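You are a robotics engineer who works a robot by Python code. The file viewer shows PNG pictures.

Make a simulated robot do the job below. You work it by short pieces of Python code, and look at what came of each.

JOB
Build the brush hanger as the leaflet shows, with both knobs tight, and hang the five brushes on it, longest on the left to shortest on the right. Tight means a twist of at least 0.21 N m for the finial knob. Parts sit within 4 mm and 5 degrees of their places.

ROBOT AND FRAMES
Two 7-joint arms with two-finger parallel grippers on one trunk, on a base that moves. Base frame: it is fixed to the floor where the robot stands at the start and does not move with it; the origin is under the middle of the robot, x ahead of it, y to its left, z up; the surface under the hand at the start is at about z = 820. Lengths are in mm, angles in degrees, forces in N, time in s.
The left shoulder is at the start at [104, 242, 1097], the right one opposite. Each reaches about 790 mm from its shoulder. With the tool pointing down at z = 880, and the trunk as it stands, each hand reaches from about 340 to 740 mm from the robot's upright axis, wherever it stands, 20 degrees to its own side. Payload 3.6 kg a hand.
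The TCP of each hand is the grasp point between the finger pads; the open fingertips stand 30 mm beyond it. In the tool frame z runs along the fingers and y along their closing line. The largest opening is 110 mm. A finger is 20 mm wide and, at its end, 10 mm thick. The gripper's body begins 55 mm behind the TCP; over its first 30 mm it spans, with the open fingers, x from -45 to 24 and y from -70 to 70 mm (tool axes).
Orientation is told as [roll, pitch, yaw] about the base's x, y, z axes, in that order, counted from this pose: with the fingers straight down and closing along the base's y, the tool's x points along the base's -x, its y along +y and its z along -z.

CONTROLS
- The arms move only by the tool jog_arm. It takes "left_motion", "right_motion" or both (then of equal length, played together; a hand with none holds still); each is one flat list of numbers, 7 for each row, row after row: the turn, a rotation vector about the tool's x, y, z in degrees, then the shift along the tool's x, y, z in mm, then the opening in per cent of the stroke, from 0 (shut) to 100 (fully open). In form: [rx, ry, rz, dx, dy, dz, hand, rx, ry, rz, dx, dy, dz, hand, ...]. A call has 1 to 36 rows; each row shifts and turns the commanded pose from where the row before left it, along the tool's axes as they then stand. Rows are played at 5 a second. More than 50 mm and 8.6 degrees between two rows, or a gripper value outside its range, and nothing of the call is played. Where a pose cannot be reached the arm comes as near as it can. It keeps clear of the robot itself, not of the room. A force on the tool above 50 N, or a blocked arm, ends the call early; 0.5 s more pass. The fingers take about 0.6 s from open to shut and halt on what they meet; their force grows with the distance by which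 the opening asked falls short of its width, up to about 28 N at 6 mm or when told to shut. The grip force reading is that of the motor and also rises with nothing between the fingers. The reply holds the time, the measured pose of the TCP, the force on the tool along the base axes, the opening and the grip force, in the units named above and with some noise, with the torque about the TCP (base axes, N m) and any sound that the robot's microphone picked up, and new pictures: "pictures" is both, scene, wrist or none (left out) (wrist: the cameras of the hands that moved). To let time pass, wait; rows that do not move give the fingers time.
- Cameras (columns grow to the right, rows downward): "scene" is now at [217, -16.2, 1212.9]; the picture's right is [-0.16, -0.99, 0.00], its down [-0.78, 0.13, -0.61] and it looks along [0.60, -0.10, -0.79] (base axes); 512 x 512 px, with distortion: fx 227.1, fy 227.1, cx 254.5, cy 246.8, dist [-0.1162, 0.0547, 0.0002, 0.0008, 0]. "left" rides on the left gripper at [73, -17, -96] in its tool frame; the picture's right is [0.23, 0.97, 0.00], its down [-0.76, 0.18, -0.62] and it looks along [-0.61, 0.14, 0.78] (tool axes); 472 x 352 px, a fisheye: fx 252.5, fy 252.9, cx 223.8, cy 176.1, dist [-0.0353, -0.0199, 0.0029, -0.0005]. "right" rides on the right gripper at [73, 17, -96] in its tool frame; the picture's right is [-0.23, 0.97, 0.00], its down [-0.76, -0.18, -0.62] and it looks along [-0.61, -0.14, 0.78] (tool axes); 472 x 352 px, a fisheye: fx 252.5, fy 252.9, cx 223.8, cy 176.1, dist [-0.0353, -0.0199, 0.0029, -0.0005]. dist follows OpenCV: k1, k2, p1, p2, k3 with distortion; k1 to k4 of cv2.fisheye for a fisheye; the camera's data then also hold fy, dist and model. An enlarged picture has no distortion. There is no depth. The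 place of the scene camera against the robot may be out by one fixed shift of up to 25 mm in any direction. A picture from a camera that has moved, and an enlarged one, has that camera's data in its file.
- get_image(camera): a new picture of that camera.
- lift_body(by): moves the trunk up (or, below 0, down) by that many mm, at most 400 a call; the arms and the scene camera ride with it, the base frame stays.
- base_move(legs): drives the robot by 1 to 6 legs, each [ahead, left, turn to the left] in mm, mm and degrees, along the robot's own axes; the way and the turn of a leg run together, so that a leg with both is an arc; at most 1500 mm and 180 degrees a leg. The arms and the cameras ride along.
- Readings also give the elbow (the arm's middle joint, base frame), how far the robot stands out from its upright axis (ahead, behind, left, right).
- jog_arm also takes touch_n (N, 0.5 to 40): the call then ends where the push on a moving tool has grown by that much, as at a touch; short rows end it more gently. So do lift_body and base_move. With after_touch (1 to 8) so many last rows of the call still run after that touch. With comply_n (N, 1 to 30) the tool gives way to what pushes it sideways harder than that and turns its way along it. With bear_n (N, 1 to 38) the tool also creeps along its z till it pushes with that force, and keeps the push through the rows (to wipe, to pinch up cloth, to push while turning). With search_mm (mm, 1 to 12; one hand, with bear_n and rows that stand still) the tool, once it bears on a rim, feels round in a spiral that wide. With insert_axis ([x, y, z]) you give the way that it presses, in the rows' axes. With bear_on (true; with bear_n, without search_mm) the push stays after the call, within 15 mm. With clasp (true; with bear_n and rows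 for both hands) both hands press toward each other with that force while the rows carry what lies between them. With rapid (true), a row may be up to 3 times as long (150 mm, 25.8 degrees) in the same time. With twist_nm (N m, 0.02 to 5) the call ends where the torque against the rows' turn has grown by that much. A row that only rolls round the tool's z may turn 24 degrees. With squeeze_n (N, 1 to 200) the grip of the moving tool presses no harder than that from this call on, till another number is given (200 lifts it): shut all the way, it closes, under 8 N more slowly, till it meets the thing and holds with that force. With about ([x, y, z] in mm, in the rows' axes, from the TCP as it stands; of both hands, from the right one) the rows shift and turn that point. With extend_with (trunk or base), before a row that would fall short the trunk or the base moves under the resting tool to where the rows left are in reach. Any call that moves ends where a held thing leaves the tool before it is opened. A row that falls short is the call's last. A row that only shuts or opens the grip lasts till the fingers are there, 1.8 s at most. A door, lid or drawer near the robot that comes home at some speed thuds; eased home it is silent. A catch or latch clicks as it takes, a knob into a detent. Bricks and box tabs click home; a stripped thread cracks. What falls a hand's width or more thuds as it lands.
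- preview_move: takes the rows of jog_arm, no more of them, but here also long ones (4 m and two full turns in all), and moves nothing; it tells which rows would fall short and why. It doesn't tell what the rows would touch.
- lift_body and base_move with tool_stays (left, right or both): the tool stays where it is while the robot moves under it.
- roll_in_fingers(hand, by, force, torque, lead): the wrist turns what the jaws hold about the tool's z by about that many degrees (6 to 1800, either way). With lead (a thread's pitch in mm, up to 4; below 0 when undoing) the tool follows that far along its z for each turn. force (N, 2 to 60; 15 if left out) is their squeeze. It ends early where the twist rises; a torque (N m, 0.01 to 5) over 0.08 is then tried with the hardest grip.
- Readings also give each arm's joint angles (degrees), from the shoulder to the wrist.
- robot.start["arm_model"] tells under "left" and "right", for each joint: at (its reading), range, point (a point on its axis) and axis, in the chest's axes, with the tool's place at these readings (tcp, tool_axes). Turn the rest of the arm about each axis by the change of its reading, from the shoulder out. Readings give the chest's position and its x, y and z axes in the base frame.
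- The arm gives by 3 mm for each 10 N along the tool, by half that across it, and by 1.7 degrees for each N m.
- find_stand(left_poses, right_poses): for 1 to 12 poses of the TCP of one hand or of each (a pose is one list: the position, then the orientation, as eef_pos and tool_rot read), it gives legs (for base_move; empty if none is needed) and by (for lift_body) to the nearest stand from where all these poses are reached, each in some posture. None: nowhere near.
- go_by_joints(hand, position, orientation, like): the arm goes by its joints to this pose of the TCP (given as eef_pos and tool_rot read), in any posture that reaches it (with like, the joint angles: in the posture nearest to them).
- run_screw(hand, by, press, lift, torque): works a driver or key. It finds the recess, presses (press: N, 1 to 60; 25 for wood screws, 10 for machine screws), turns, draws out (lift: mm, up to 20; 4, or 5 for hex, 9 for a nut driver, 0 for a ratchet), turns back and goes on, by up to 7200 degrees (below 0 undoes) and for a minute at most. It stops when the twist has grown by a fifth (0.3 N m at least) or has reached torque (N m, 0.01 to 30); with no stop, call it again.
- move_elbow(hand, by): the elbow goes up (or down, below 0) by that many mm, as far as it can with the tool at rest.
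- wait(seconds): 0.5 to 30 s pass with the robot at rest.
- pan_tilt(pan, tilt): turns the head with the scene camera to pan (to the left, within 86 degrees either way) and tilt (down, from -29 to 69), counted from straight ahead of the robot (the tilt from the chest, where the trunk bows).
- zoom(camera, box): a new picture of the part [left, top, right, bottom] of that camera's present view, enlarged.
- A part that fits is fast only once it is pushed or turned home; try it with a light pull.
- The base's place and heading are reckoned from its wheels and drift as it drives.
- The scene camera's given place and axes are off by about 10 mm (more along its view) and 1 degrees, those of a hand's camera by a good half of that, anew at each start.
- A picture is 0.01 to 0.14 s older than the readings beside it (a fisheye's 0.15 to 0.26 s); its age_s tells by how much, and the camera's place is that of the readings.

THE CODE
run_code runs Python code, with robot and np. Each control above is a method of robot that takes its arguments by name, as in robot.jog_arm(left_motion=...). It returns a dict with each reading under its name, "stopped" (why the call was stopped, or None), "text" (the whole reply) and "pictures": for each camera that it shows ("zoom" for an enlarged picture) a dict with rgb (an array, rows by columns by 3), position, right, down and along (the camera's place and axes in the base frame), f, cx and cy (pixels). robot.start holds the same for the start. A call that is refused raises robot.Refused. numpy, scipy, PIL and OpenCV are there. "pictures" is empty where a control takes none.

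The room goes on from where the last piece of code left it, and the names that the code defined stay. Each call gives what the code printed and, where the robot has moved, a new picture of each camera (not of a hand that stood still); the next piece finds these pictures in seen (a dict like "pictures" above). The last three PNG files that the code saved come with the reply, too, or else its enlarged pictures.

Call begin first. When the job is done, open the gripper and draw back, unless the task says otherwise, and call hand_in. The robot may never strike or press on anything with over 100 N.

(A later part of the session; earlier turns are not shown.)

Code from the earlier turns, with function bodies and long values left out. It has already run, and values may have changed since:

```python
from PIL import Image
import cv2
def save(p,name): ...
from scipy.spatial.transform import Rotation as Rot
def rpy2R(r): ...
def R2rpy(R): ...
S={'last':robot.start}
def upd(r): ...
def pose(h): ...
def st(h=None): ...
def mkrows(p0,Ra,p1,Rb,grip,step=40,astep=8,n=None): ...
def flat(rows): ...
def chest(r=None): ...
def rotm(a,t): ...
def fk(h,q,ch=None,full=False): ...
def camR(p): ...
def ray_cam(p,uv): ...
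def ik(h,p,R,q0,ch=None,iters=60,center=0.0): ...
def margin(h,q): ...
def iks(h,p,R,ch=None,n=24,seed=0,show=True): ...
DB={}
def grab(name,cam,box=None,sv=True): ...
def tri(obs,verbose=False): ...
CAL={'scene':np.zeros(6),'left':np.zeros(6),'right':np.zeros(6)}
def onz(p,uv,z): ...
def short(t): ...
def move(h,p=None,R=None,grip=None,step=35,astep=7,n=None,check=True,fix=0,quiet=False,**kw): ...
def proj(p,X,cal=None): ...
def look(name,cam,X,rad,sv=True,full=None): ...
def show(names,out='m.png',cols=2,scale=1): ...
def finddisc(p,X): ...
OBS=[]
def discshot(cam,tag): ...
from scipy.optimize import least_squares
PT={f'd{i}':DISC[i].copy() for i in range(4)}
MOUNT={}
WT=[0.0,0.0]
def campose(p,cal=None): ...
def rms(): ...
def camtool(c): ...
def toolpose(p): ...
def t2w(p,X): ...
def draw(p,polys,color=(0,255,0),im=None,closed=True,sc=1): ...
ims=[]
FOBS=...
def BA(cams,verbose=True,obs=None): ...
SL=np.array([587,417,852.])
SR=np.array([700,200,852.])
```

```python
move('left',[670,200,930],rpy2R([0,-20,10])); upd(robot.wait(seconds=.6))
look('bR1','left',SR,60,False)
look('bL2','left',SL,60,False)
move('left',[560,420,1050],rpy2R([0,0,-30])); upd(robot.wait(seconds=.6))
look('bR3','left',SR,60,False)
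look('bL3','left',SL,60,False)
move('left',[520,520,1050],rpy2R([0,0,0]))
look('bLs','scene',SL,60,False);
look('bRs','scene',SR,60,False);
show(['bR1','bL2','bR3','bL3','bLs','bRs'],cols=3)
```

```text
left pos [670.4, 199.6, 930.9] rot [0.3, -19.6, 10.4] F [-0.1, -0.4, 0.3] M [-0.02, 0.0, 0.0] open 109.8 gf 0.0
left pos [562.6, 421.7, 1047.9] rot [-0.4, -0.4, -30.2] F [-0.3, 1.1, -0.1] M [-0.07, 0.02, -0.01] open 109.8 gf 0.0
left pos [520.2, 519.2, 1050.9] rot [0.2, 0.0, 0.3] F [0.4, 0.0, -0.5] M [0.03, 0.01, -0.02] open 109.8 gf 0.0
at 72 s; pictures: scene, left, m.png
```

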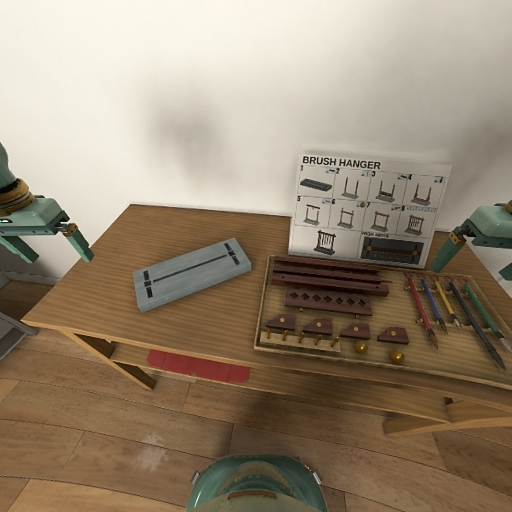

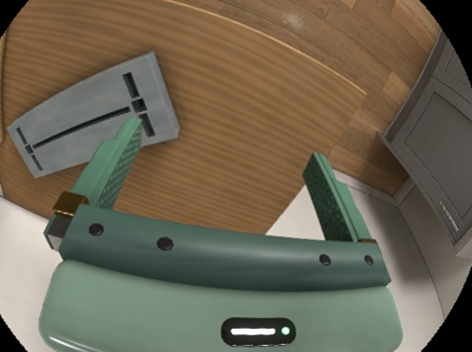

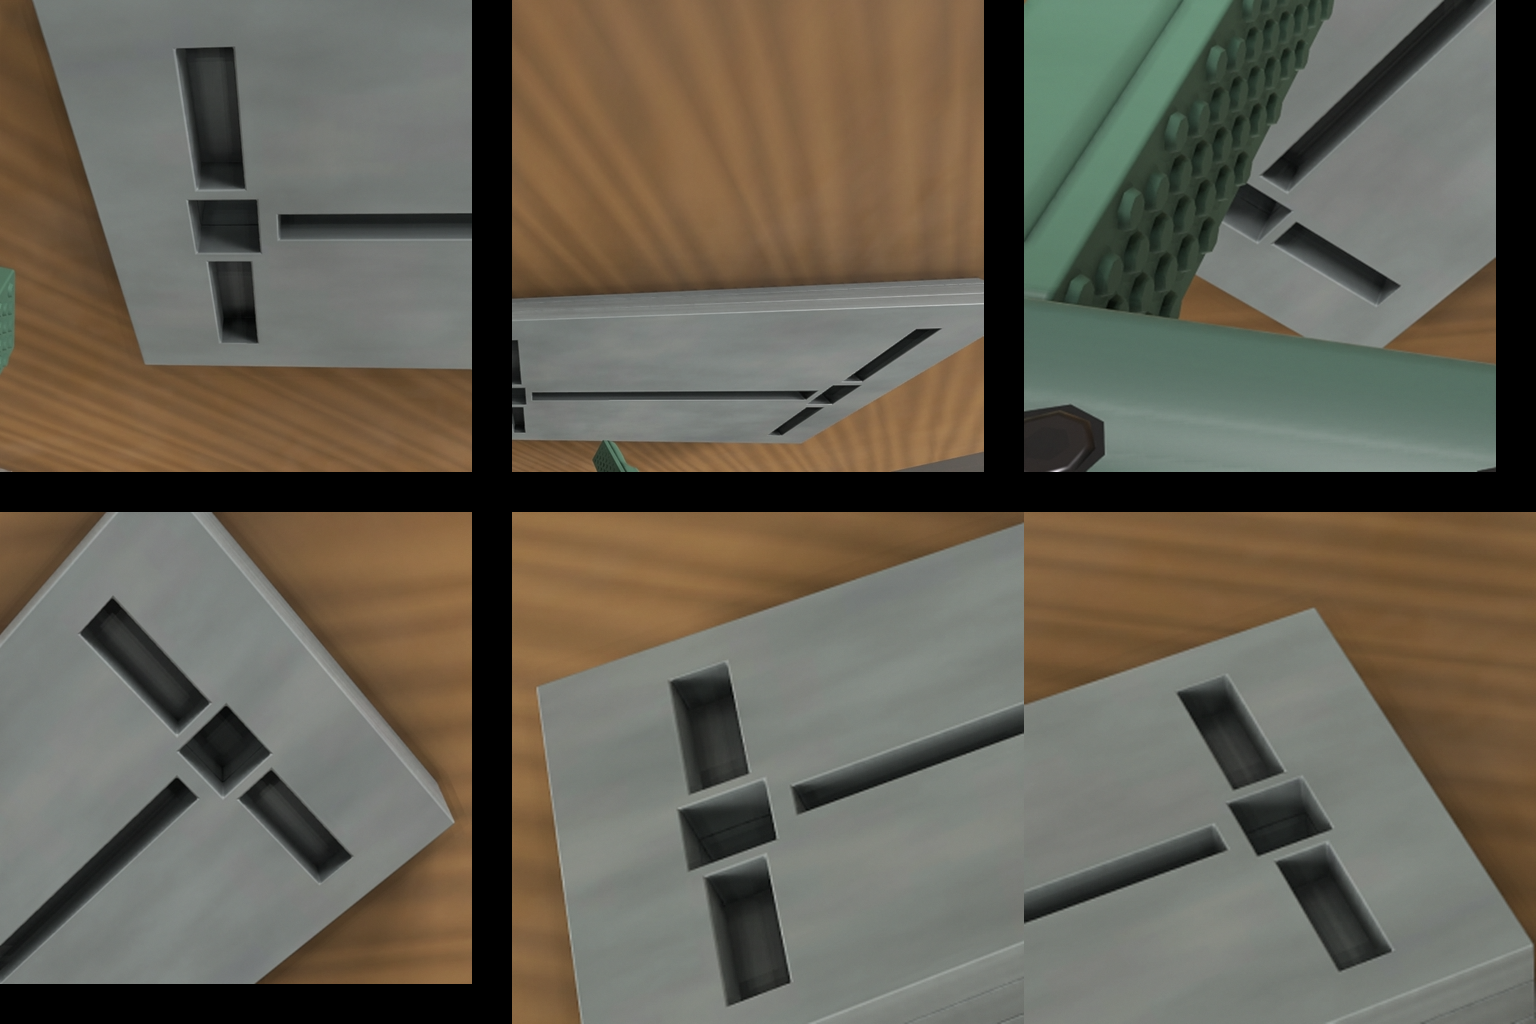

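```python
BOBS={'bL1':[(275,19,'-a+w,-v1'),(337,34,'-a-w,-v1'),(286,203,'-a-w,-v0'),(230,191,'-a+w,-v0'),(215,201,'-a+s,-s'),(294,218,'-a-s,-s'),(272,288,'-a-s,s'),(196,273,'-a+s,s'),(205,286,'-a+w,v0'),(256,296,'-a-w,v0'),(221,411,'-a-w,v1'),(174,403,'-a+w,v1'),(189,215,'-g,-t'),(181,251,'-g,t'),(304,461,'-L,W')],
'bR1':[(176,49,'a+w,-v1'),(234,47,'a-w,-v1'),(246,189,'a-w,-v0'),(196,190,'a+w,-v0'),(188,200,'a+s,-s'),(258,199,'a-s,-s'),(262,253,'a-s,s'),(197,253,'a+s,s'),(208,262,'a+w,v0'),(252,262,'a-w,v0'),(258,343,'a-w,v1'),(220,343,'a+w,v1'),(278,214,'g,-t'),(280,240,'g,t'),(145,364,'L,W')],
'bL3':[(79,121,'-a+w,-v1'),(113,85,'-a-w,-v1'),(210,191,'-a-w,-v0'),(177,224,'-a+w,-v0'),(177,239,'-a+s,-s'),(226,192,'-a-s,-s'),(271,241,'-a-s,s'),(223,286,'-a+s,s'),(238,287,'-a+w,v0'),(271,257,'-a-w,v0'),(353,344,'-a-w,v1'),(320,372,'-a+w,v1'),(177,264,'-g,-t'),(198,286,'-g,t'),(454,310,'-L,W')],
'bR3':[(249,243,'a+w,v0'),(271,222,'a-w,v0'),(377,286,'a-w,v1'),(354,306,'a+w,v1'),(238,174,'g,-t'),(261,191,'g,t'),(267,210,'a-s,s'),(235,241,'a+s,s')],
'bL2':[(20,392,'g,-t'),(20,400,'g,t'),(429,329,'-a-w,-v1'),(291,443,'-L,W')],
'bLs':[(156,169,'-a-w,v1'),(215,149,'-a+w,v1'),(237,261,'-a+w,v0'),(178,283,'-a-w,v0'),(166,297,'-a-s,s'),(253,267,'-a+s,s'),(265,327,'-a+s,-s'),(176,359,'-a-s,-s'),(192,365,'-a-w,-v0'),(254,342,'-a+w,-v0'),(279,470,'-a+w,-v1'),(214,495,'-a-w,-v1'),(279,274,'-g,t'),(286,302,'-g,-t'),(25,176,'-L,W')],
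'bRs':[(152,179,'a-w,v1'),(203,162,'a+w,v1'),(260,260,'a+w,v0'),(208,278,'a-w,v0'),(202,291,'a-s,s'),(278,264,'a+s,s'),(308,317,'a+s,-s'),(233,344,'a-s,-s'),(251,349,'a-w,-v0'),(303,331,'a+w,-v0'),(368,439,'a+w,-v1'),(315,459,'a-w,-v1'),(191,311,'g,t'),(204,337,'g,-t'),(290,96,'L,W'),(507,432,'L,-W')]}
def Rz(a): return Rot.from_euler('z',a,degrees=True).as_matrix()
def Rx(a): return Rot.from_euler('x',a,degrees=True).as_matrix()
def Ry(a): return Rot.from_euler('y',a,degrees=True).as_matrix()
keys=['a','s','w','v0','v1','g','t','L','W']
def rayres(p,uv,X,cal=None,cp=None):
    o,Rc=cp or campose(p,cal); d=ray_cam(p,uv); Y=(np.atleast_2d(X)-o)@Rc
    return Y-d*np.sum(Y*d,1)[:,None]
ims=list(BOBS)
def f(x,ret=False):
    D=dict(zip(keys,x[4:13])); cal=dict(CAL); cal['scene']=x[13:19]; r=[]
    for k,im in enumerate(ims):
        X=np.array([list(eval(e,{},D))+[0] for _,_,e in BOBS[im]])@Rz(x[3]).T+x[:3]
        o,Rc=campose(DB[im],cal); dd=x[19+6*k:25+6*k]
        r+=list(rayres(DB[im],[(u,v) for u,v,_ in BOBS[im]],X,cp=(o+dd[:3],Rc@Rot.from_rotvec(np.radians(dd[3:])).as_matrix())).ravel()/0.2)
    n=len(r)
    if ret: return np.sqrt(np.mean(np.square(r))*3)*.2
    for im,nm,uv in OBS:
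        if DB[im]['cam']=='scene': r+=list(rayres(DB[im],uv,PT[nm],cal).ravel()/0.5)
    r+=list((x[19:].reshape(-1,6)/[.5,.5,.5,.08,.08,.08]).ravel())+list(x[13:19]/[15,15,15,1.5,1.5,1.5])
    return np.array(r)
x0=np.r_[640,305,852,-62.7,122,9,6,12,48,108,4,157,60,np.zeros(6),np.zeros(6*len(ims))]
s=least_squares(f,x0,loss='soft_l1'); x=s.x
print(x[:4],dict(zip(keys,np.round(x[4:13],2))),x[13:19],f(x,True)); print(x[19:].reshape(-1,6))
print(np.sqrt(np.diag(np.linalg.inv(s.jac.T@s.jac)))[:19])
CAL['scene']=x[13:19].copy(); BD=dict(zip(keys,x[4:13])); HB={'p':x[:3].copy(),'yaw':x[3]}
```

```text
[636.17 304.86 850.84 -63.7 ] {'a': np.float64(125.34), 's': np.float64(9.39), 'w': np.float64(6.49), 'v0': np.float64(12.57), 'v1': np.float64(49.33), 'g': np.float64(110.79), 't': np.float64(4.42), 'L': np.float64(160.03), 'W': np.float64(61.32)} [ 9.46 -1.88  8.3  -0.   -0.27  0.71] 0.2319997940300108
[[-1.38  0.   -0.71  0.04  0.01  0.02]
 [ 0.5   0.14  0.05 -0.01  0.01  0.01]
 [-0.8   0.21 -0.15  0.09 -0.03  0.06]
 [-0.14 -0.22 -0.05  0.03 -0.1   0.01]
 [ 0.34 -0.04  0.35 -0.04 -0.06  0.04]
 [ 0.27  0.05  0.03  0.07 -0.01 -0.  ]
 [ 0.17 -0.14  0.26  0.1   0.02 -0.06]]
[0.57 0.32 0.63 0.07 0.3  0.05 0.04 0.07 0.15 0.28 0.08 0.36 0.21 1.71 2.02 0.97 0.2  0.15 0.11]
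at 72 s; pictures: none, as the robot has not moved
```

```python
full=grab('_full','scene',None,False)[0]
look('tLs','scene',[640,55,840],70,False,full); look('tRs','scene',[590,-210,840],70,False,full)
move('right',[540,-200,950],rpy2R([0,-10,-10])); upd(robot.wait(seconds=.6))
look('tR1','right',[590,-210,840],70,False)
move('right',[545,20,950],rpy2R([0,-20,10])); upd(robot.wait(seconds=.6))
look('tL1','right',[640,55,840],70,False)
show(['tLs','tRs','tL1','tR1'],cols=2,scale=1.5)
```

```text
right pos [539.3, -199.6, 951.1] rot [0.1, -9.7, -10.3] F [-0.5, -0.7, 0.5] M [0.0, 0.02, -0.01] open 109.7 gf 0.0
right pos [545.3, 20.9, 949.2] rot [-0.2, -19.6, 10.4] F [0.3, -0.4, -0.5] M [0.0, 0.01, 0.01] open 109.7 gf 0.0
at 77 s; pictures: scene, right, m.png
```

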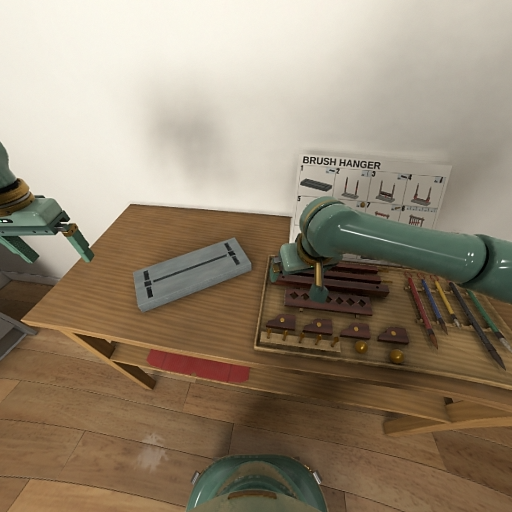

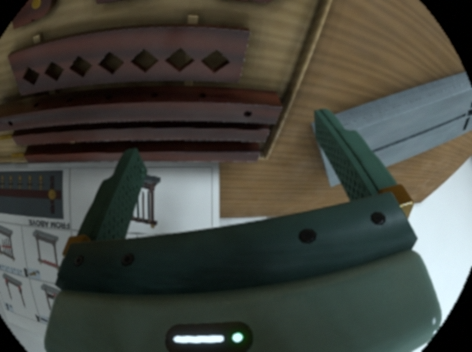

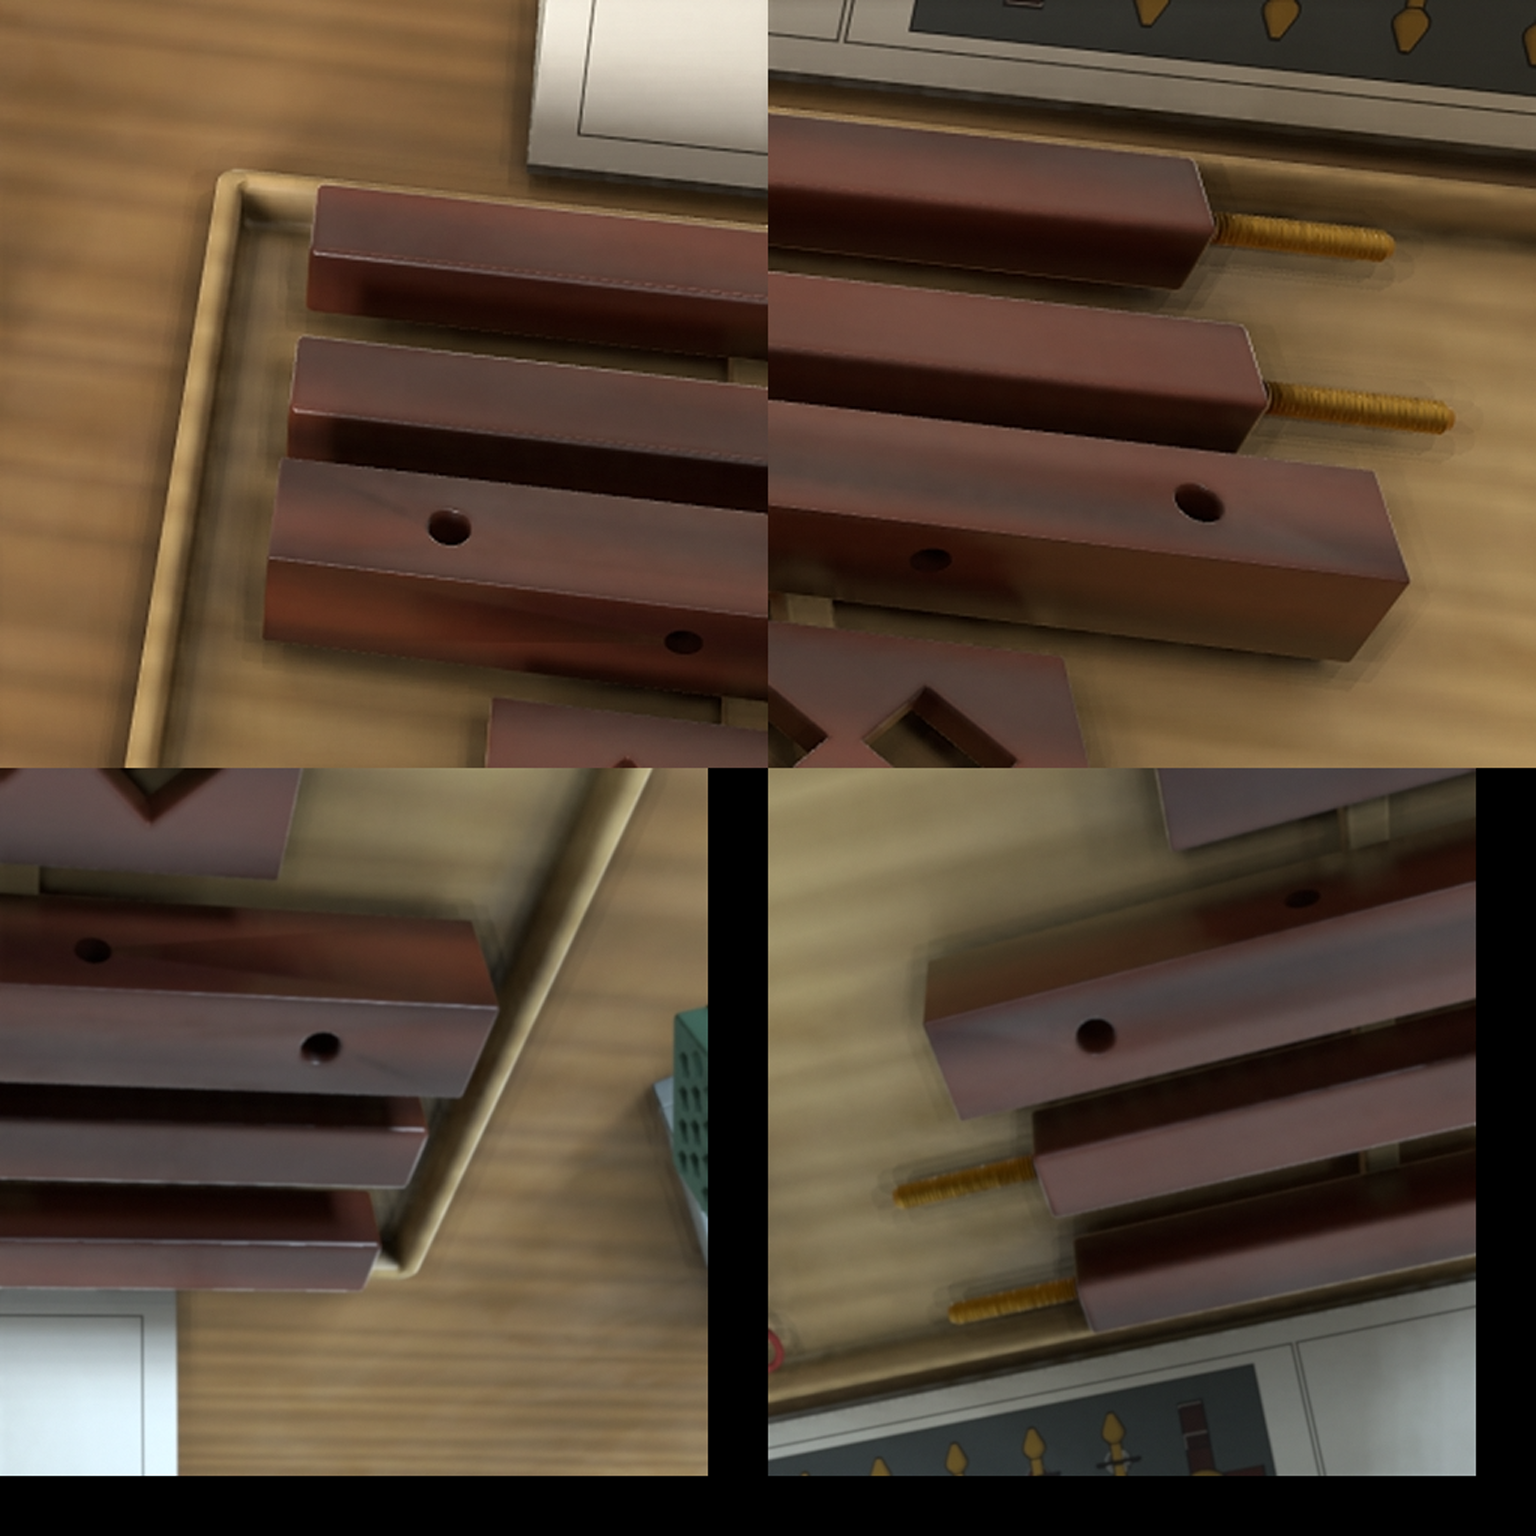

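```python
LAY={}
def show(names,out='m.png',cols=2,scale=1,ims=None):
    ims=ims or [DB[n]['rgb'] if isinstance(n,str) else n for n in names]
    H=max(i.shape[0] for i in ims);W=max(i.shape[1] for i in ims);rows=(len(ims)+cols-1)//cols
    M=np.zeros((H*rows,W*min(cols,len(ims)),3),np.uint8)
    for k,i in enumerate(ims): M[(k//cols)*H:(k//cols)*H+i.shape[0],(k%cols)*W:(k%cols)*W+i.shape[1]]=i
    if scale!=1: M=cv2.resize(M,None,fx=scale,fy=scale,interpolation=cv2.INTER_CUBIC if scale>1 else cv2.INTER_AREA)
    Image.fromarray(M).save(out); LAY.update(names=names,cols=cols,scale=scale,H=H,W=W)
LAY.update(names=['tLs','tRs','tL1','tR1'],cols=2,scale=1.5,H=512,W=512)
def mc(x,y):
    x=(x+.5)/LAY['scale']-.5;y=(y+.5)/LAY['scale']-.5; c=int((x+.5)//LAY['W']);r=int((y+.5)//LAY['H'])
    return LAY['names'][r*LAY['cols']+c],(x-c*LAY['W'],y-r*LAY['H'])
def tri(obs):
    A=np.zeros((3,3));b=np.zeros(3);L=[]
    for p,uv in obs:
        if isinstance(p,str): p=DB[p]
        o,Rc=campose(p); d=(ray_cam(p,uv)@Rc.T)[0]
        M=np.eye(3)-np.outer(d,d);A+=M;b+=M@o;L.append((M,o))
    x=np.linalg.solve(A,b)
    return x,max(np.linalg.norm(M@(x-o)) for M,o in L),1/np.sqrt(np.linalg.eigvalsh(A)[0])
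def T(name,*xy):
    x,r,g=tri([mc(*a) for a in xy]); print(name,x,'res %.2f gain %.1f'%(r,g)); return x
def Z(z,*xy): return np.array([onz(*mc(*a),z)[0] for a in xy])
T('beamLtopfront',(269,558),(498,1008));T('beamLtopback',(282,458),(464,1097));T('beamLbotfront',(264,638),(472,921))
T('holeL',(449,527),(320,1048));T('peg1',(683,642),(92,950))
T('beamRtopfront',(1409,581),(924,1022));T('beamRtopback',(1375,472),(960,1120));T('beamRbotfront',(1349,661),(929,959))
T('holeR',(1199,503),(1096,1036));T('peg5',(930,560),(1301,898))
T('p1Ltf',(292,409),(427,1131));T('p1Ltb',(299,337),(408,1186));T('p2Ltf',(312,251),(380,1245));T('p2Ltb',(319,185),(364,1290))
T('p1Rtf',(1268,402),(1035,1158));T('p1Rtb',(1245,326),(1056,1217));T('p1tip',(1454,419),(893,1197));T('p2Rtb',(1195,160),(1092,1332));T('p2tip',(1394,247),(949,1314))
T('panelLback',(492,698),(278,879));T('panelRback',(1063,658),(1173,851))
T('leaf_inner',(579,134),(143,1316))
```

```text
beamLtopfront [589.32  78.99 855.53] res 0.34 gain 4.0
beamLtopback [609.17  75.66 857.34] res 0.24 gain 4.1
beamLbotfront [589.05  79.   832.6 ] res 0.13 gain 4.3
holeL [595.61  47.88 855.24] res 0.34 gain 5.1
peg1 [579.54   8.85 843.68] res 0.33 gain 8.9
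beamRtopfront [ 539.28 -227.78  853.33] res 0.87 gain 5.0
beamRtopback [ 561.8  -232.54  851.51] res 0.62 gain 5.5
beamRbotfront [ 538.63 -227.34  830.58] res 0.94 gain 4.7
holeR [ 555.27 -200.26  852.83] res 0.56 gain 3.9
peg5 [ 550.48 -157.38  844.05] res 0.68 gain 2.8
p1Ltf [626.63  72.42 849.27] res 0.30 gain 4.3
p1Ltb [642.51  70.2  850.18] res 0.26 gain 4.3
p2Ltf [664.07  66.38 849.16] res 0.19 gain 4.4
p2Ltb [679.85  63.95 850.19] res 0.33 gain 4.4
p1Rtf [ 580.2  -224.43  846.07] res 0.49 gain 5.0
p1Rtb [ 596.34 -226.85  846.44] res 0.25 gain 5.1
p1tip [ 582.48 -261.17  836.97] res 0.69 gain 7.5
p2Rtb [ 635.26 -234.23  844.84] res 0.09 gain 5.2
p2tip [ 621.34 -267.86  836.22] res 0.23 gain 7.5
panelLback [572.22  41.62 838.41] res 0.26 gain 5.8
panelRback [ 535.62 -176.05  837.86] res 0.58 gain 3.1
leaf_inner [709.13   9.79 832.15] res 0.16 gain 5.7
at 77 s; pictures: none, as the robot has not moved
```

```python
move('right',[470,-280,1000],rpy2R([0,0,-10]))
move('right',[480,-400,1000],rpy2R([0,-30,20]))
upd(robot.wait(seconds=.6))
p,_=grab('fs','scene',None,False)
DB['st']=dict(robot.start['pictures']['scene'],cam='scene')
move('left',[560,330,1080],rpy2R([0,-50,-50])); upd(robot.wait(seconds=.6))
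p,_=grab('fl','left',None,False); p['tool']=pose('left')
p,_=grab('fr','right',None,False); p['tool']=pose('right')
show(['st','fs','fl','fr'],scale=1.5)
```

```text
right pos [468.5, -280.1, 998.8] rot [0.2, -0.5, -10.0] F [0.7, -0.1, 0.2] M [0.02, -0.01, 0.02] open 109.7 gf 0.1
right pos [477.2, -399.1, 998.2] rot [0.3, -30.1, 19.6] F [-0.3, -0.2, -0.3] M [0.0, -0.03, 0.0] open 109.7 gf 0.1
left pos [559.5, 330.3, 1080.4] rot [0.1, -49.7, -50.4] F [0.0, 1.0, 0.8] M [0.01, 0.0, 0.0] open 109.8 gf 0.1
at 84 s; pictures: scene, right, left, m.png
```

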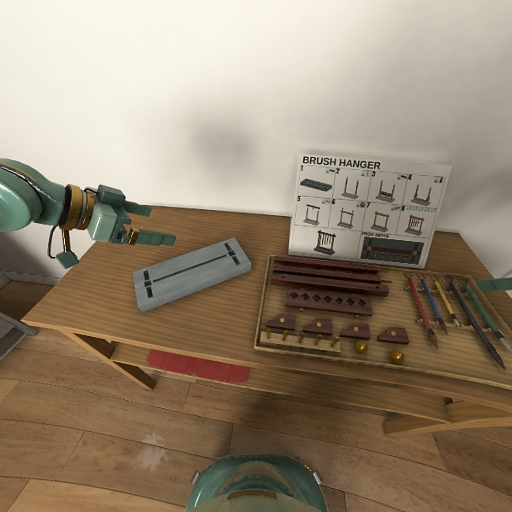

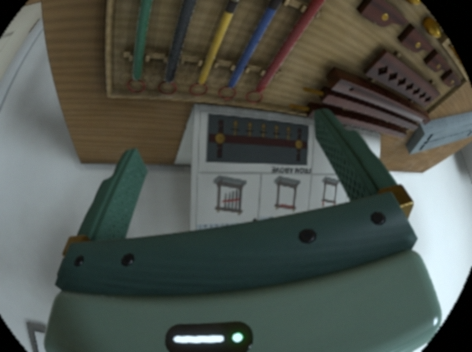

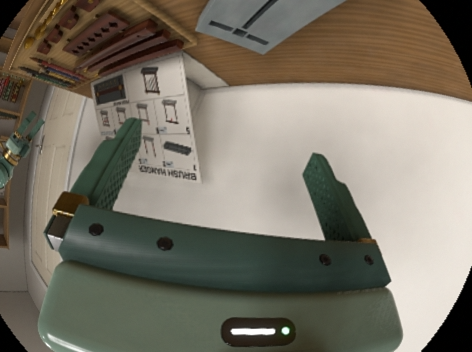

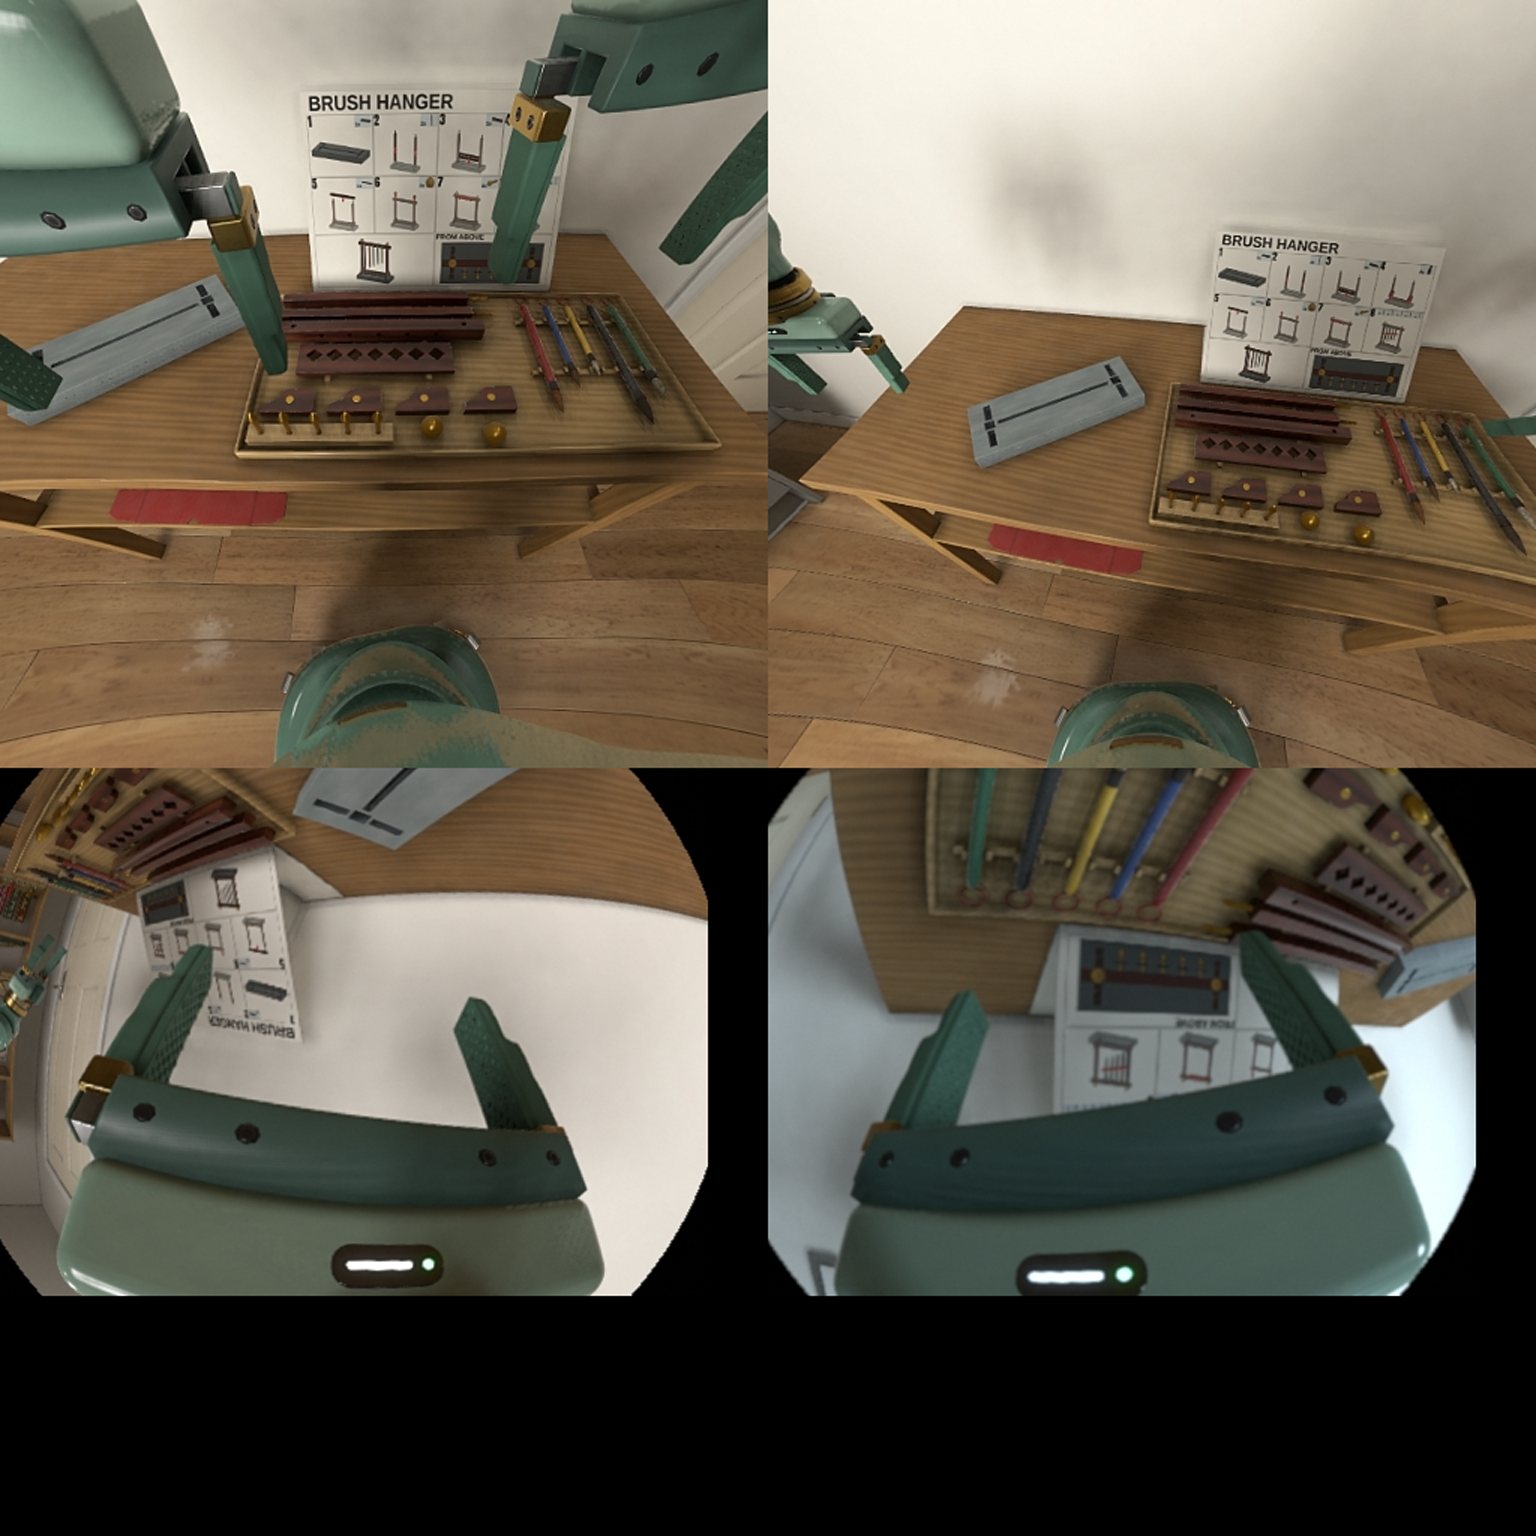

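```python
TY=-9.3; RT=Rz(TY)
def tf(X): return np.array(X)@RT
a=T('leafTL',(300,88),(1216,228),(302,1042)); b=T('leafBL',(314,290),(1201,380),(274,846)); c=T('leafBR',(551,288),(1409,402),(1060,925)); 
print('tray frame',tf(a),tf(b),tf(c))
print('table back',tf(Z(820,(962,307),(1200,324),(1458,349),(604,234),(500,892),(890,1011))))
print('table front',tf(Z(820,(801,482),(1100,530),(1500,578),(300,480),(700,477))))
d=T('legL',(163,558),(995,584)); e=T('legR',(519,557),(1345,651)); print(tf(d),tf(e))
d=T('redFL',(112,517),(988,553)); print(tf(d))
print('shelf front',tf(Z(d[2],(300,531),(1170,585))))
print('robot base front',Z(250,(1160,682)),Z(150,(1160,682)),Z(350,(1160,682)))
print('posts',tf([[634.6,71.3,0],[672,65,0],[627,-233,0]]))
print('tray corners',tf(Z(835,(1150,523),(1171,384),(720,446),(618,291))))
```

```text
leafTL [ 860.27   -8.49 1084.1 ] res 4.86 gain 1.6
leafBL [712.15  16.4  822.9 ] res 1.52 gain 1.5
leafBR [ 634.43 -396.45  830.02] res 2.71 gain 1.7
tray frame [ 850.34  130.64 1084.1 ] [700.14 131.27 822.9 ] [ 690.16 -288.71  830.02]
table back [[ 890.6   811.46  820.  ]
 [ 898.82  144.75  820.  ]
 [ 898.59 -487.4   820.  ]
 [ 889.05 -479.22  820.  ]
 [ 890.68  401.06  820.  ]
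 [ 885.31 -482.4   820.  ]]
table front [[ 357.17  803.86  820.  ]
 [ 368.65  265.32  820.  ]
 [ 387.24 -296.84  820.  ]
 [ 359.97  108.82  820.  ]
 [ 352.18 -368.65  820.  ]]
legL [ 518.66  732.07 -100.15] res 0.13 gain 11.4
legR [ 306.78 -475.43    2.43] res 0.46 gain 22.9
[ 393.54  806.26 -100.15] [ 379.58 -419.6     2.43]
redFL [473.17 518.29 488.74] res 9.25 gain 6.9
[383.19 587.94 488.74]
shelf front [[371.26 180.81 488.74]
 [380.08 149.44 488.74]]
robot base front [[235.97 110.31 250.  ]] [[237.2  109.34 150.  ]] [[234.73 111.28 350.  ]]
posts [[ 614.74  172.92    0.  ]
 [ 652.66  172.74    0.  ]
 [ 656.41 -128.61    0.  ]]
tray corners [[ 385.84  191.17  835.  ]
 [ 669.67  192.87  835.  ]
 [ 384.8  -401.03  835.  ]
 [ 677.02 -404.6   835.  ]]
at 84 s; pictures: none, as the robot has not moved
```

```python
def HR(): return Rz(HB['yaw'])
def H(u,v=None,z=None):
    X=np.array([u,v,z],float) if v is not None else np.array(u,float)
    return X@HR().T+HB['p']
def Hi(X): return (np.array(X,float)-HB['p'])@HR()
def VY(): return HB['yaw']+90
def stand(x,y,hd,z):
    pit=max(0,13.6-(z-1100.6)*0.0561); dx=4+pit*5.74
    return np.array([x,y,z])+Rz(hd)@[dx,0,0], Rz(hd)@Ry(pit)
BOX={}
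def setworld():
    BOX['table']=(RT@[624,160,800],RT,np.array([266,650,20]))
    BOX['wall']=(RT@[995,160,1000],RT,np.array([100,2000,1000]))
    BOX['tray']=(RT@[528,-105,835],RT,np.array([146,300,20]))
    BOX['leaf']=(RT@[774+8.7,-79,953-5],RT@Ry(30),np.array([10,210,153]))
    BOX['base']=(H(0,0,-16),HR(),np.array([160,61,16]))
    if 'L' in BUILT: BOX['postL']=(H(-125.3,0,156),HR(),np.array([9,9,156]))
    if 'R' in BUILT: BOX['postR']=(H(125.3,0,156),HR(),np.array([9,9,156]))
    if 'P' in BUILT: BOX['panel']=(H(0,0,20),HR(),np.array([110,4,22]))
    if 'B' in BUILT: BOX['beam']=(H(0,0,287),HR(),np.array([156,11,12]))
BUILT=set(); setworld()
def bdist(P,b):
    c,R,hs=b; q=np.abs((P-c)@R)-hs
    return np.linalg.norm(np.maximum(q,0),axis=1)+np.minimum(q.max(1),0)
def boxpts(x,y,z,st=12):
    g=[np.linspace(a,b,max(2,int(np.ceil((b-a)/st))+1)) for a,b in (x,y,z)]
    P=np.array(np.meshgrid(*g,indexing='ij')).reshape(3,-1).T
    return P[np.any([(P[:,i]==g[i][0])|(P[:,i]==g[i][-1]) for i in range(3)],0)]
HANDP={h:np.vstack([boxpts((-45,24),(-70,70),(-100,-55)),boxpts((52,98),(s*17-22,s*17+22),(-125,-80))]) for h,s in [('left',-1),('right',1)]}
def fingp(op): return np.vstack([boxpts((-10,10),(op/2,op/2+10),(0,30),8),boxpts((-10,10),(-op/2-10,-op/2),(0,30),8),boxpts((-10,10),(op/2,op/2+15),(-55,0),8),boxpts((-10,10),(-op/2-15,-op/2),(-55,0),8)])
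def armsph(h,q,ch=None):
    p,R,pts,axs=fk(h,q,ch,True); L=[];lab=[]
    def seg(a,b,r,n,l):
        for t in np.linspace(0,1,n): L.append(np.r_[a+(b-a)*t,r]); lab.append(l)
    seg(pts[1],pts[3],58,7,'upper'); seg(pts[3],pts[4],52,4,'elbow'); seg(pts[4],pts[5],42,9,'fore'); seg(pts[5],pts[5]-axs[5]*0,58,1,'wrist'); seg(pts[5],p-R[:,2]*125,44,4,'neck')
    hp=HANDP[h]@R.T+p
    return np.vstack([L,np.c_[hp,np.zeros(len(hp))]]),lab+['hand']*len(hp),p,R
def clear(h,q,ch=None,held=None,skip=()):
    A,lab,p,R=armsph(h,q,ch); best=(1e9,'')
    if held is not None:
        hp=held@R.T+p; A=np.vstack([A,np.c_[hp,np.zeros(len(hp))]]); lab=lab+['held']*len(hp)
    for n,b in BOX.items():
        if n in skip: continue
        d=bdist(A[:,:3],b)-A[:,3]; i=d.argmin()
        if d[i]<best[0]: best=(round(d[i],1),lab[i]+'-'+n)
    return best
def follow(h,q,way,ch=None,held=None,step=35,astep=7,center=0.03,skip=()):
    q=np.array(q,float); out=[]
    for (p1,R1) in way:
        p0,Ra=fk(h,q,ch); p1=np.array(p1,float); rv=Rot.from_matrix(Ra.T@R1).as_rotvec()
        n=int(max(1,np.ceil(np.linalg.norm(p1-p0)/step),np.ceil(np.degrees(np.linalg.norm(rv))/astep)))
        mm=1e9;ee=0;cl=(1e9,'');dq=0
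        for i in range(1,n+1):
            qn,e=ik(h,p0+(p1-p0)*i/n,Ra@Rot.from_rotvec(rv*i/n).as_matrix(),q,ch,iters=18,center=center)
            dq=max(dq,np.abs(qn-q).max()); q=qn
            mm=min(mm,margin(h,q)); ee=max(ee,e); cl=min(cl,clear(h,q,ch,held,skip))
        out.append((np.round(q),round(mm),round(ee,1),round(dq),cl))
    return out
def pf(o):
    for a in o: print('    q',a[0],'marg',a[1],'err',a[2],'dq',a[3],'clear',float(a[4][0]),a[4][1])
P1b=np.array([634.6,71.3,840]); PD=np.array([588.3-634.6,-225.6-71.3,0]); PD/=np.linalg.norm(PD); print(np.degrees(np.arctan2(PD[1],PD[0])))
ch=stand(110,200,0,1200)
for h in ['right','left']:
  for nm,Ra,Rb in [('camlow',rpy2R([0,30,-99]),rpy2R([0,-60,VY()])),('camtop',rpy2R([0,-30,81]),rpy2R([0,60,VY()+180]))]:
    g=P1b+PD*85+[0,0,12]
    for q in iks(h,g,Ra,ch,show=False)[:3]:
        print(h,nm,np.round(q),round(margin(h,q)))
        pf(follow(h,q,[(g+[-30,0,150],Ra),(H(-125,-12,150),Rb),(H(-125,-12,60),Rb)],ch))
```

```text
-98.86358633570052
right camlow [  61.   49.  -69.   89. -111.   72.  -71.] 53
    q [  74.   58.  -65.  107. -108.   87.  -62.] marg 37 err 0.0 dq 5 clear 52.1 hand-tray
    q [ 114.  -23. -121.   91. -164.   74.  -82.] marg 0 err 0.3 dq 5 clear 125.9 hand-base
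    q [ 105.  -23. -135.   84. -164.   71.  -69.] marg 0 err 85.9 dq 5 clear 48.7 hand-table
right camlow [ 79.  50. -95.  89. -93.  57. -68.] 52
    q [ 95.  60. -92. 107. -95.  73. -59.] marg 37 err 0.0 dq 5 clear 52.1 hand-tray
    q [ 115.  -23. -122.   91. -163.   73.  -80.] marg 0 err 5.6 dq 6 clear 125.5 hand-base
    q [ 105.  -23. -135.   84. -164.   71.  -69.] marg 0 err 85.9 dq 4 clear 48.7 hand-table
right camlow [ 81.  50. -98.  89. 119. -55. 142.] 30
    q [ 99.  60. -97. 107. 127. -70. 160.] marg 12 err 0.0 dq 5 clear 52.1 hand-tray
    q [  98.  -15. -108.   91.   51.  -86.  127.] marg 4 err 0.0 dq 6 clear 125.9 hand-base
    q [  85.  -17. -115.   82.   38.  -82.  128.] marg 6 err 0.0 dq 5 clear 46.0 hand-table
right camtop [ 46.  42. -45.  89. 103. -88. -27.] 55
    q [  60.   52.  -46.  107.  121. -101.   -5.] marg 37 err 0.0 dq 5 clear 47.3 hand-tray
    q [ 84. -12. -97.  91.  44. -93. -65.] marg 11 err 0.0 dq 5 clear 140.1 hand-base
    q [  75.  -14. -105.   82.   31.  -84.  -63.] marg 9 err 0.0 dq 4 clear 52.9 hand-base
right camtop [ 66.  50. -77.  89. 112. -67. -33.] 52
    q [ 82.  59. -75. 107. 123. -82. -14.] marg 37 err 0.0 dq 5 clear 47.3 hand-tray
    q [  92.  -14. -104.   91.   49.  -89.  -57.] marg 9 err 0.0 dq 5 clear 140.1 hand-base
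    q [  82.  -16. -112.   82.   36.  -83.  -56.] marg 7 err 0.0 dq 4 clear 52.9 hand-base
right camtop [  58.   48.  -64.   89. -114.   75.  108.] 50
    q [  71.   57.  -60.  107. -111.   90.  117.] marg 37 err 0.0 dq 5 clear 47.3 hand-tray
    q [ 114.  -23. -121.   91. -164.   74.   98.] marg 0 err 0.3 dq 5 clear 140.1 hand-base
    q [ 105.  -23. -135.   84. -164.   71.  111.] marg 0 err 85.9 dq 5 clear 49.0 hand-base
at 84 s; pictures: none, as the robot has not moved
```

```python
def best_ik(h,p,R,ch,seeds):
    best=None
    for q0 in seeds:
        q,e=ik(h,np.array(p,float),R,q0,ch,iters=35,center=0.3)
        if e<1 and (best is None or margin(h,q)>margin(h,best)): best=q
    return best
P2b=np.array([672,65,840.])
Ra,Rb=rpy2R([0,30,-99]),rpy2R([0,-60,VY()])
tasks=[(P2b+PD*85+[0,0,12],Ra,[[80,50,-95,89,119,-55,142]]),(H(-125,-12,60),Rb,[[85,0,-110,82,38,-82,128]]),(H(125,-12,60),Rb,[[70,10,-90,82,38,-70,100]])]
res=[]
for y in [120,200,280]:
  for hd in [0,15,30]:
    for z in [1120,1220]:
        x=(100+0.1616*y)/0.987; ch=stand(x,y,hd,z); row=[]
        for p,R,sd in tasks:
            q=best_ik('right',p,R,ch,sd); row.append(None if q is None else (round(margin('right',q)),np.round(q).astype(int).tolist()))
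        print(round(x),y,hd,z,row)
```

```text
121 120 0 1120 [(12, [98, 45, -102, 97, 118, -58, 160]), None, (37, [72, 14, -78, 105, 34, -83, 88])]
121 120 0 1220 [(24, [73, 36, -90, 78, 112, -59, 148]), None, (34, [59, 11, -81, 88, 17, -63, 83])]
121 120 15 1120 [(7, [90, 71, -94, 112, 111, -58, 165]), (12, [69, -11, -82, 90, 34, -111, 112]), (23, [67, 33, -72, 121, 35, -94, 97])]
121 120 15 1220 [(20, [70, 61, -92, 95, 107, -48, 152]), (11, [55, -12, -84, 73, 14, -88, 105]), (40, [53, 30, -76, 104, 16, -73, 94])]
121 120 30 1120 [(15, [68, 98, -79, 122, 112, -49, 157]), (27, [62, 4, -72, 106, 35, -127, 117]), (9, [60, 55, -68, 135, 35, -100, 109])]
121 120 30 1220 [(23, [58, 84, -87, 107, 106, -36, 149]), (28, [52, 5, -77, 90, 17, -103, 113]), (27, [45, 49, -71, 117, 15, -82, 106])]
134 200 0 1120 [(20, [92, 57, -94, 99, 121, -65, 152]), (9, [67, -14, -86, 97, 32, -107, 105]), (26, [71, 29, -77, 118, 35, -80, 87])]
134 200 0 1220 [(33, [69, 47, -84, 81, 116, -63, 139]), (11, [51, -12, -87, 82, 12, -84, 96]), (43, [57, 26, -81, 101, 17, -61, 83])]
134 200 15 1120 [(21, [80, 83, -85, 112, 119, -61, 151]), (23, [61, 0, -79, 111, 34, -122, 112]), (12, [65, 50, -73, 132, 34, -87, 98])]
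134 200 15 1220 [(34, [63, 71, -85, 96, 116, -50, 138]), (26, [50, 3, -83, 96, 15, -97, 106]), (29, [51, 45, -77, 115, 14, -69, 95])]
134 200 30 1120 [(25, [67, 109, -84, 119, 128, -47, 133]), (19, [48, 11, -65, 125, 30, -134, 111]), None]
134 200 30 1220 [(38, [52, 93, -87, 105, 126, -33, 123]), (35, [43, 17, -75, 109, 16, -109, 113]), (17, [41, 64, -73, 127, 9, -75, 112])]
147 280 0 1120 [(30, [85, 66, -85, 97, 127, -73, 142]), (23, [63, 0, -85, 116, 34, -114, 106]), (17, [71, 45, -77, 127, 34, -71, 84])]
147 280 0 1220 [(42, [63, 54, -77, 78, 122, -69, 130]), (26, [50, 3, -88, 102, 14, -90, 98]), (34, [56, 40, -81, 110, 16, -54, 83])]
147 280 15 1120 [(34, [74, 93, -81, 108, 130, -63, 134]), (15, [53, 11, -75, 129, 33, -128, 110]), (4, [64, 68, -75, 140, 28, -73, 97])]
147 280 15 1220 [(36, [54, 79, -78, 92, 128, -53, 122]), (31, [45, 16, -82, 113, 14, -102, 107]), (22, [48, 60, -77, 122, 8, -60, 98])]
147 280 30 1120 [(26, [81, 117, -98, 111, 138, -57, 119]), (3, [34, 19, -59, 141, 24, -135, 104]), None]
147 280 30 1220 [(19, [66, 100, -106, 98, 145, -39, 100]), (20, [35, 29, -74, 124, 13, -112, 113]), (12, [38, 80, -78, 132, -3, -66, 121])]
at 84 s; pictures: none, as the robot has not moved
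```

```python
move('left',[480,520,1050],rpy2R([0,-20,0]))
move('right',[300,-400,960],rpy2R([0,0,95])); upd(robot.wait(seconds=.5))
print(S['last']['right_joint angles'])
p,_=grab('fr','right',None,False); p['tool']=pose('right')
show(['fr'],scale=2)
```

```text
left pos [480.3, 520.8, 1048.2] rot [0.0, -20.3, 0.0] F [0.5, 0.9, 0.2] M [-0.02, -0.03, 0.01] open 109.8 gf 0.0
right pos [301.9, -402.3, 962.4] rot [0.0, 0.2, 95.2] F [-0.5, -0.3, 0.5] M [-0.02, 0.0, 0.01] open 109.7 gf 0.1
[64.1, 110.5, -80.0, 118.4, 112.1, -78.5, -64.0]
at 90 s; pictures: scene, right, left, m.png
```

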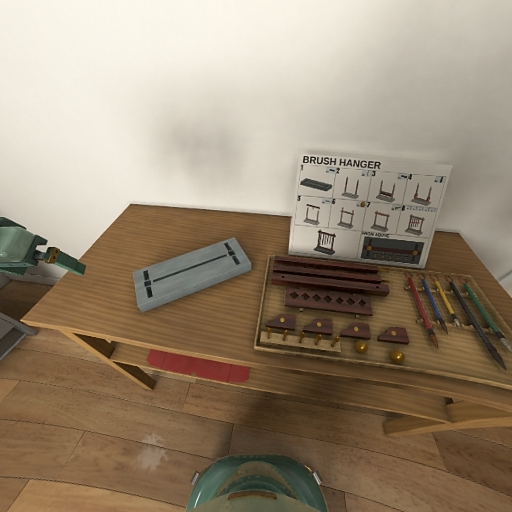

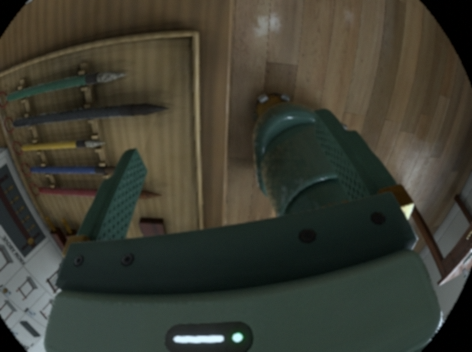

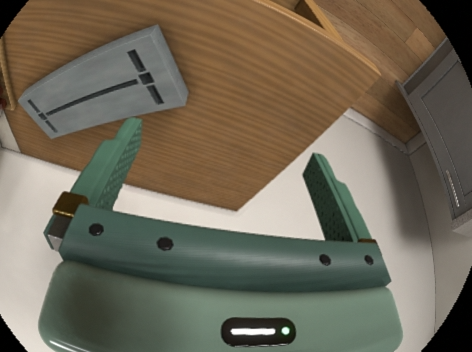

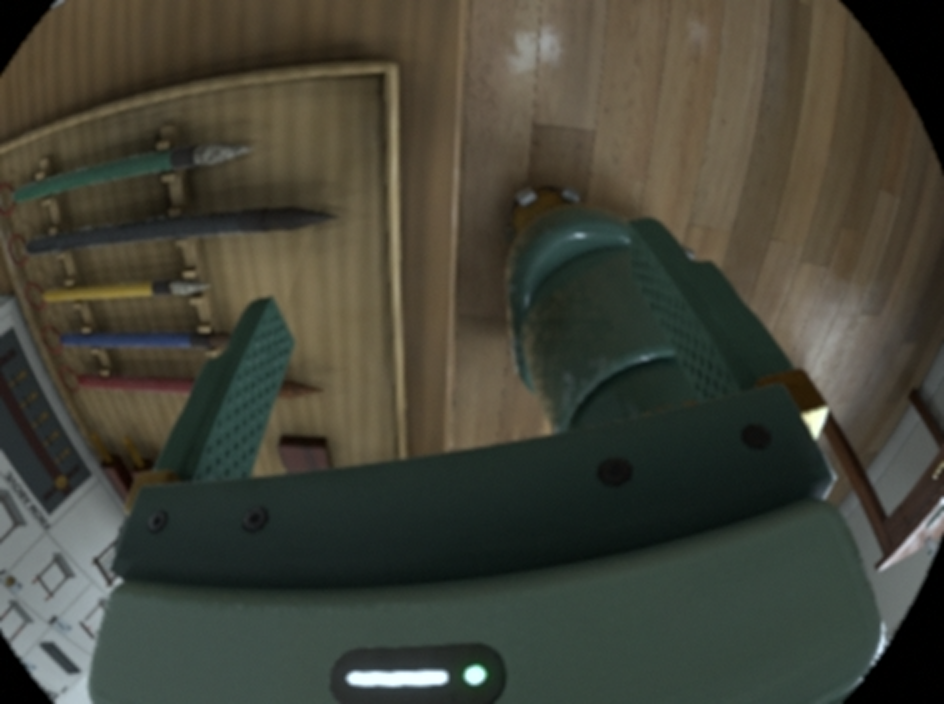

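```python
def onplane(p,uv,P0,n):
    if isinstance(p,str): p=DB[p]
    o,Rc=campose(p); d=ray_cam(p,uv)@Rc.T; n=np.array(n,float)
    return o+d*(((np.array(P0)-o)@n)/(d@n))[:,None]
xs=[]
for xy in [(508,280),(520,370),(555,425)]:
    X=tf(onplane(*mc(*xy),[38,129,0],RT[:,1])[0]); print(X); xs.append(X[0])
def goto(x,y,hd,**kw):
    x0,y0,h0=S['last']['robot x, y, heading']; d=Rz(-h0)@[x-x0,y-y0,0]
    r=upd(robot.base_move(legs=[[float(d[0]),float(d[1]),float(hd-h0)]],**kw)); print(r['robot x, y, heading'],r['stopped'],r['chest position']); return r
move('right',[480,-200,1020],rpy2R([0,0,0]))
if max(xs)<245:
    r=goto(135,245,8); print(r['text'])
```

```text
[204.68 133.45  83.56]
[218.42 133.45 396.69]
[178.7  133.45 529.75]
right pos [477.1, -198.6, 1018.7] rot [-0.2, 0.1, -0.1] F [-0.3, 0.7, -1.3] M [-0.03, -0.01, 0.02] open 109.7 gf 0.0
[128.0, 253.7, 8.1] None [172.3, 260.7, 1221.2]
time: 95.3
left_eef_pos: [509.8, 702.3, 1047.4]
left_tool_rot: [0.0, -20.3, 8.0]
left_contact_force: [0.8, 0.9, -0.4]
left_moment: [-0.02, 0.03, -0.01]
left_opening: 109.8
left_grip_force: 0.1
left_joint angles: [70.4, 81.8, -59.9, 121.6, 104.8, -95.1, 68.1]
left_elbow: [183.1, 815.2, 1203.3]
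right_eef_pos: [609.3, -9.4, 1018.6]
right_tool_rot: [-0.3, -0.1, 8.4]
right_contact_force: [0.2, 0.2, 1.0]
right_moment: [0.0, 0.02, 0.03]
right_opening: 109.7
right_grip_force: 0.0
right_joint angles: [78.2, 64.6, -68.9, 111.7, 124.7, -119.6, 85.7]
right_elbow: [414.5, -221.8, 1178.9]
trunk travel left (down, up): [-334.0, 429.0]
robot x, y, heading: [128.0, 253.7, 8.1]
stands out: [491.0, 315.0, 616.0, 583.0]
chest position: [172.3, 260.7, 1221.2]
chest axes: [[0.9831, 0.1389, -0.1193], [-0.14, 0.9902, -0.0005], [0.118, 0.0172, 0.9929]]
head pan, tilt: [0.1, 45.0]
at 95 s; pictures: scene, right, left
```

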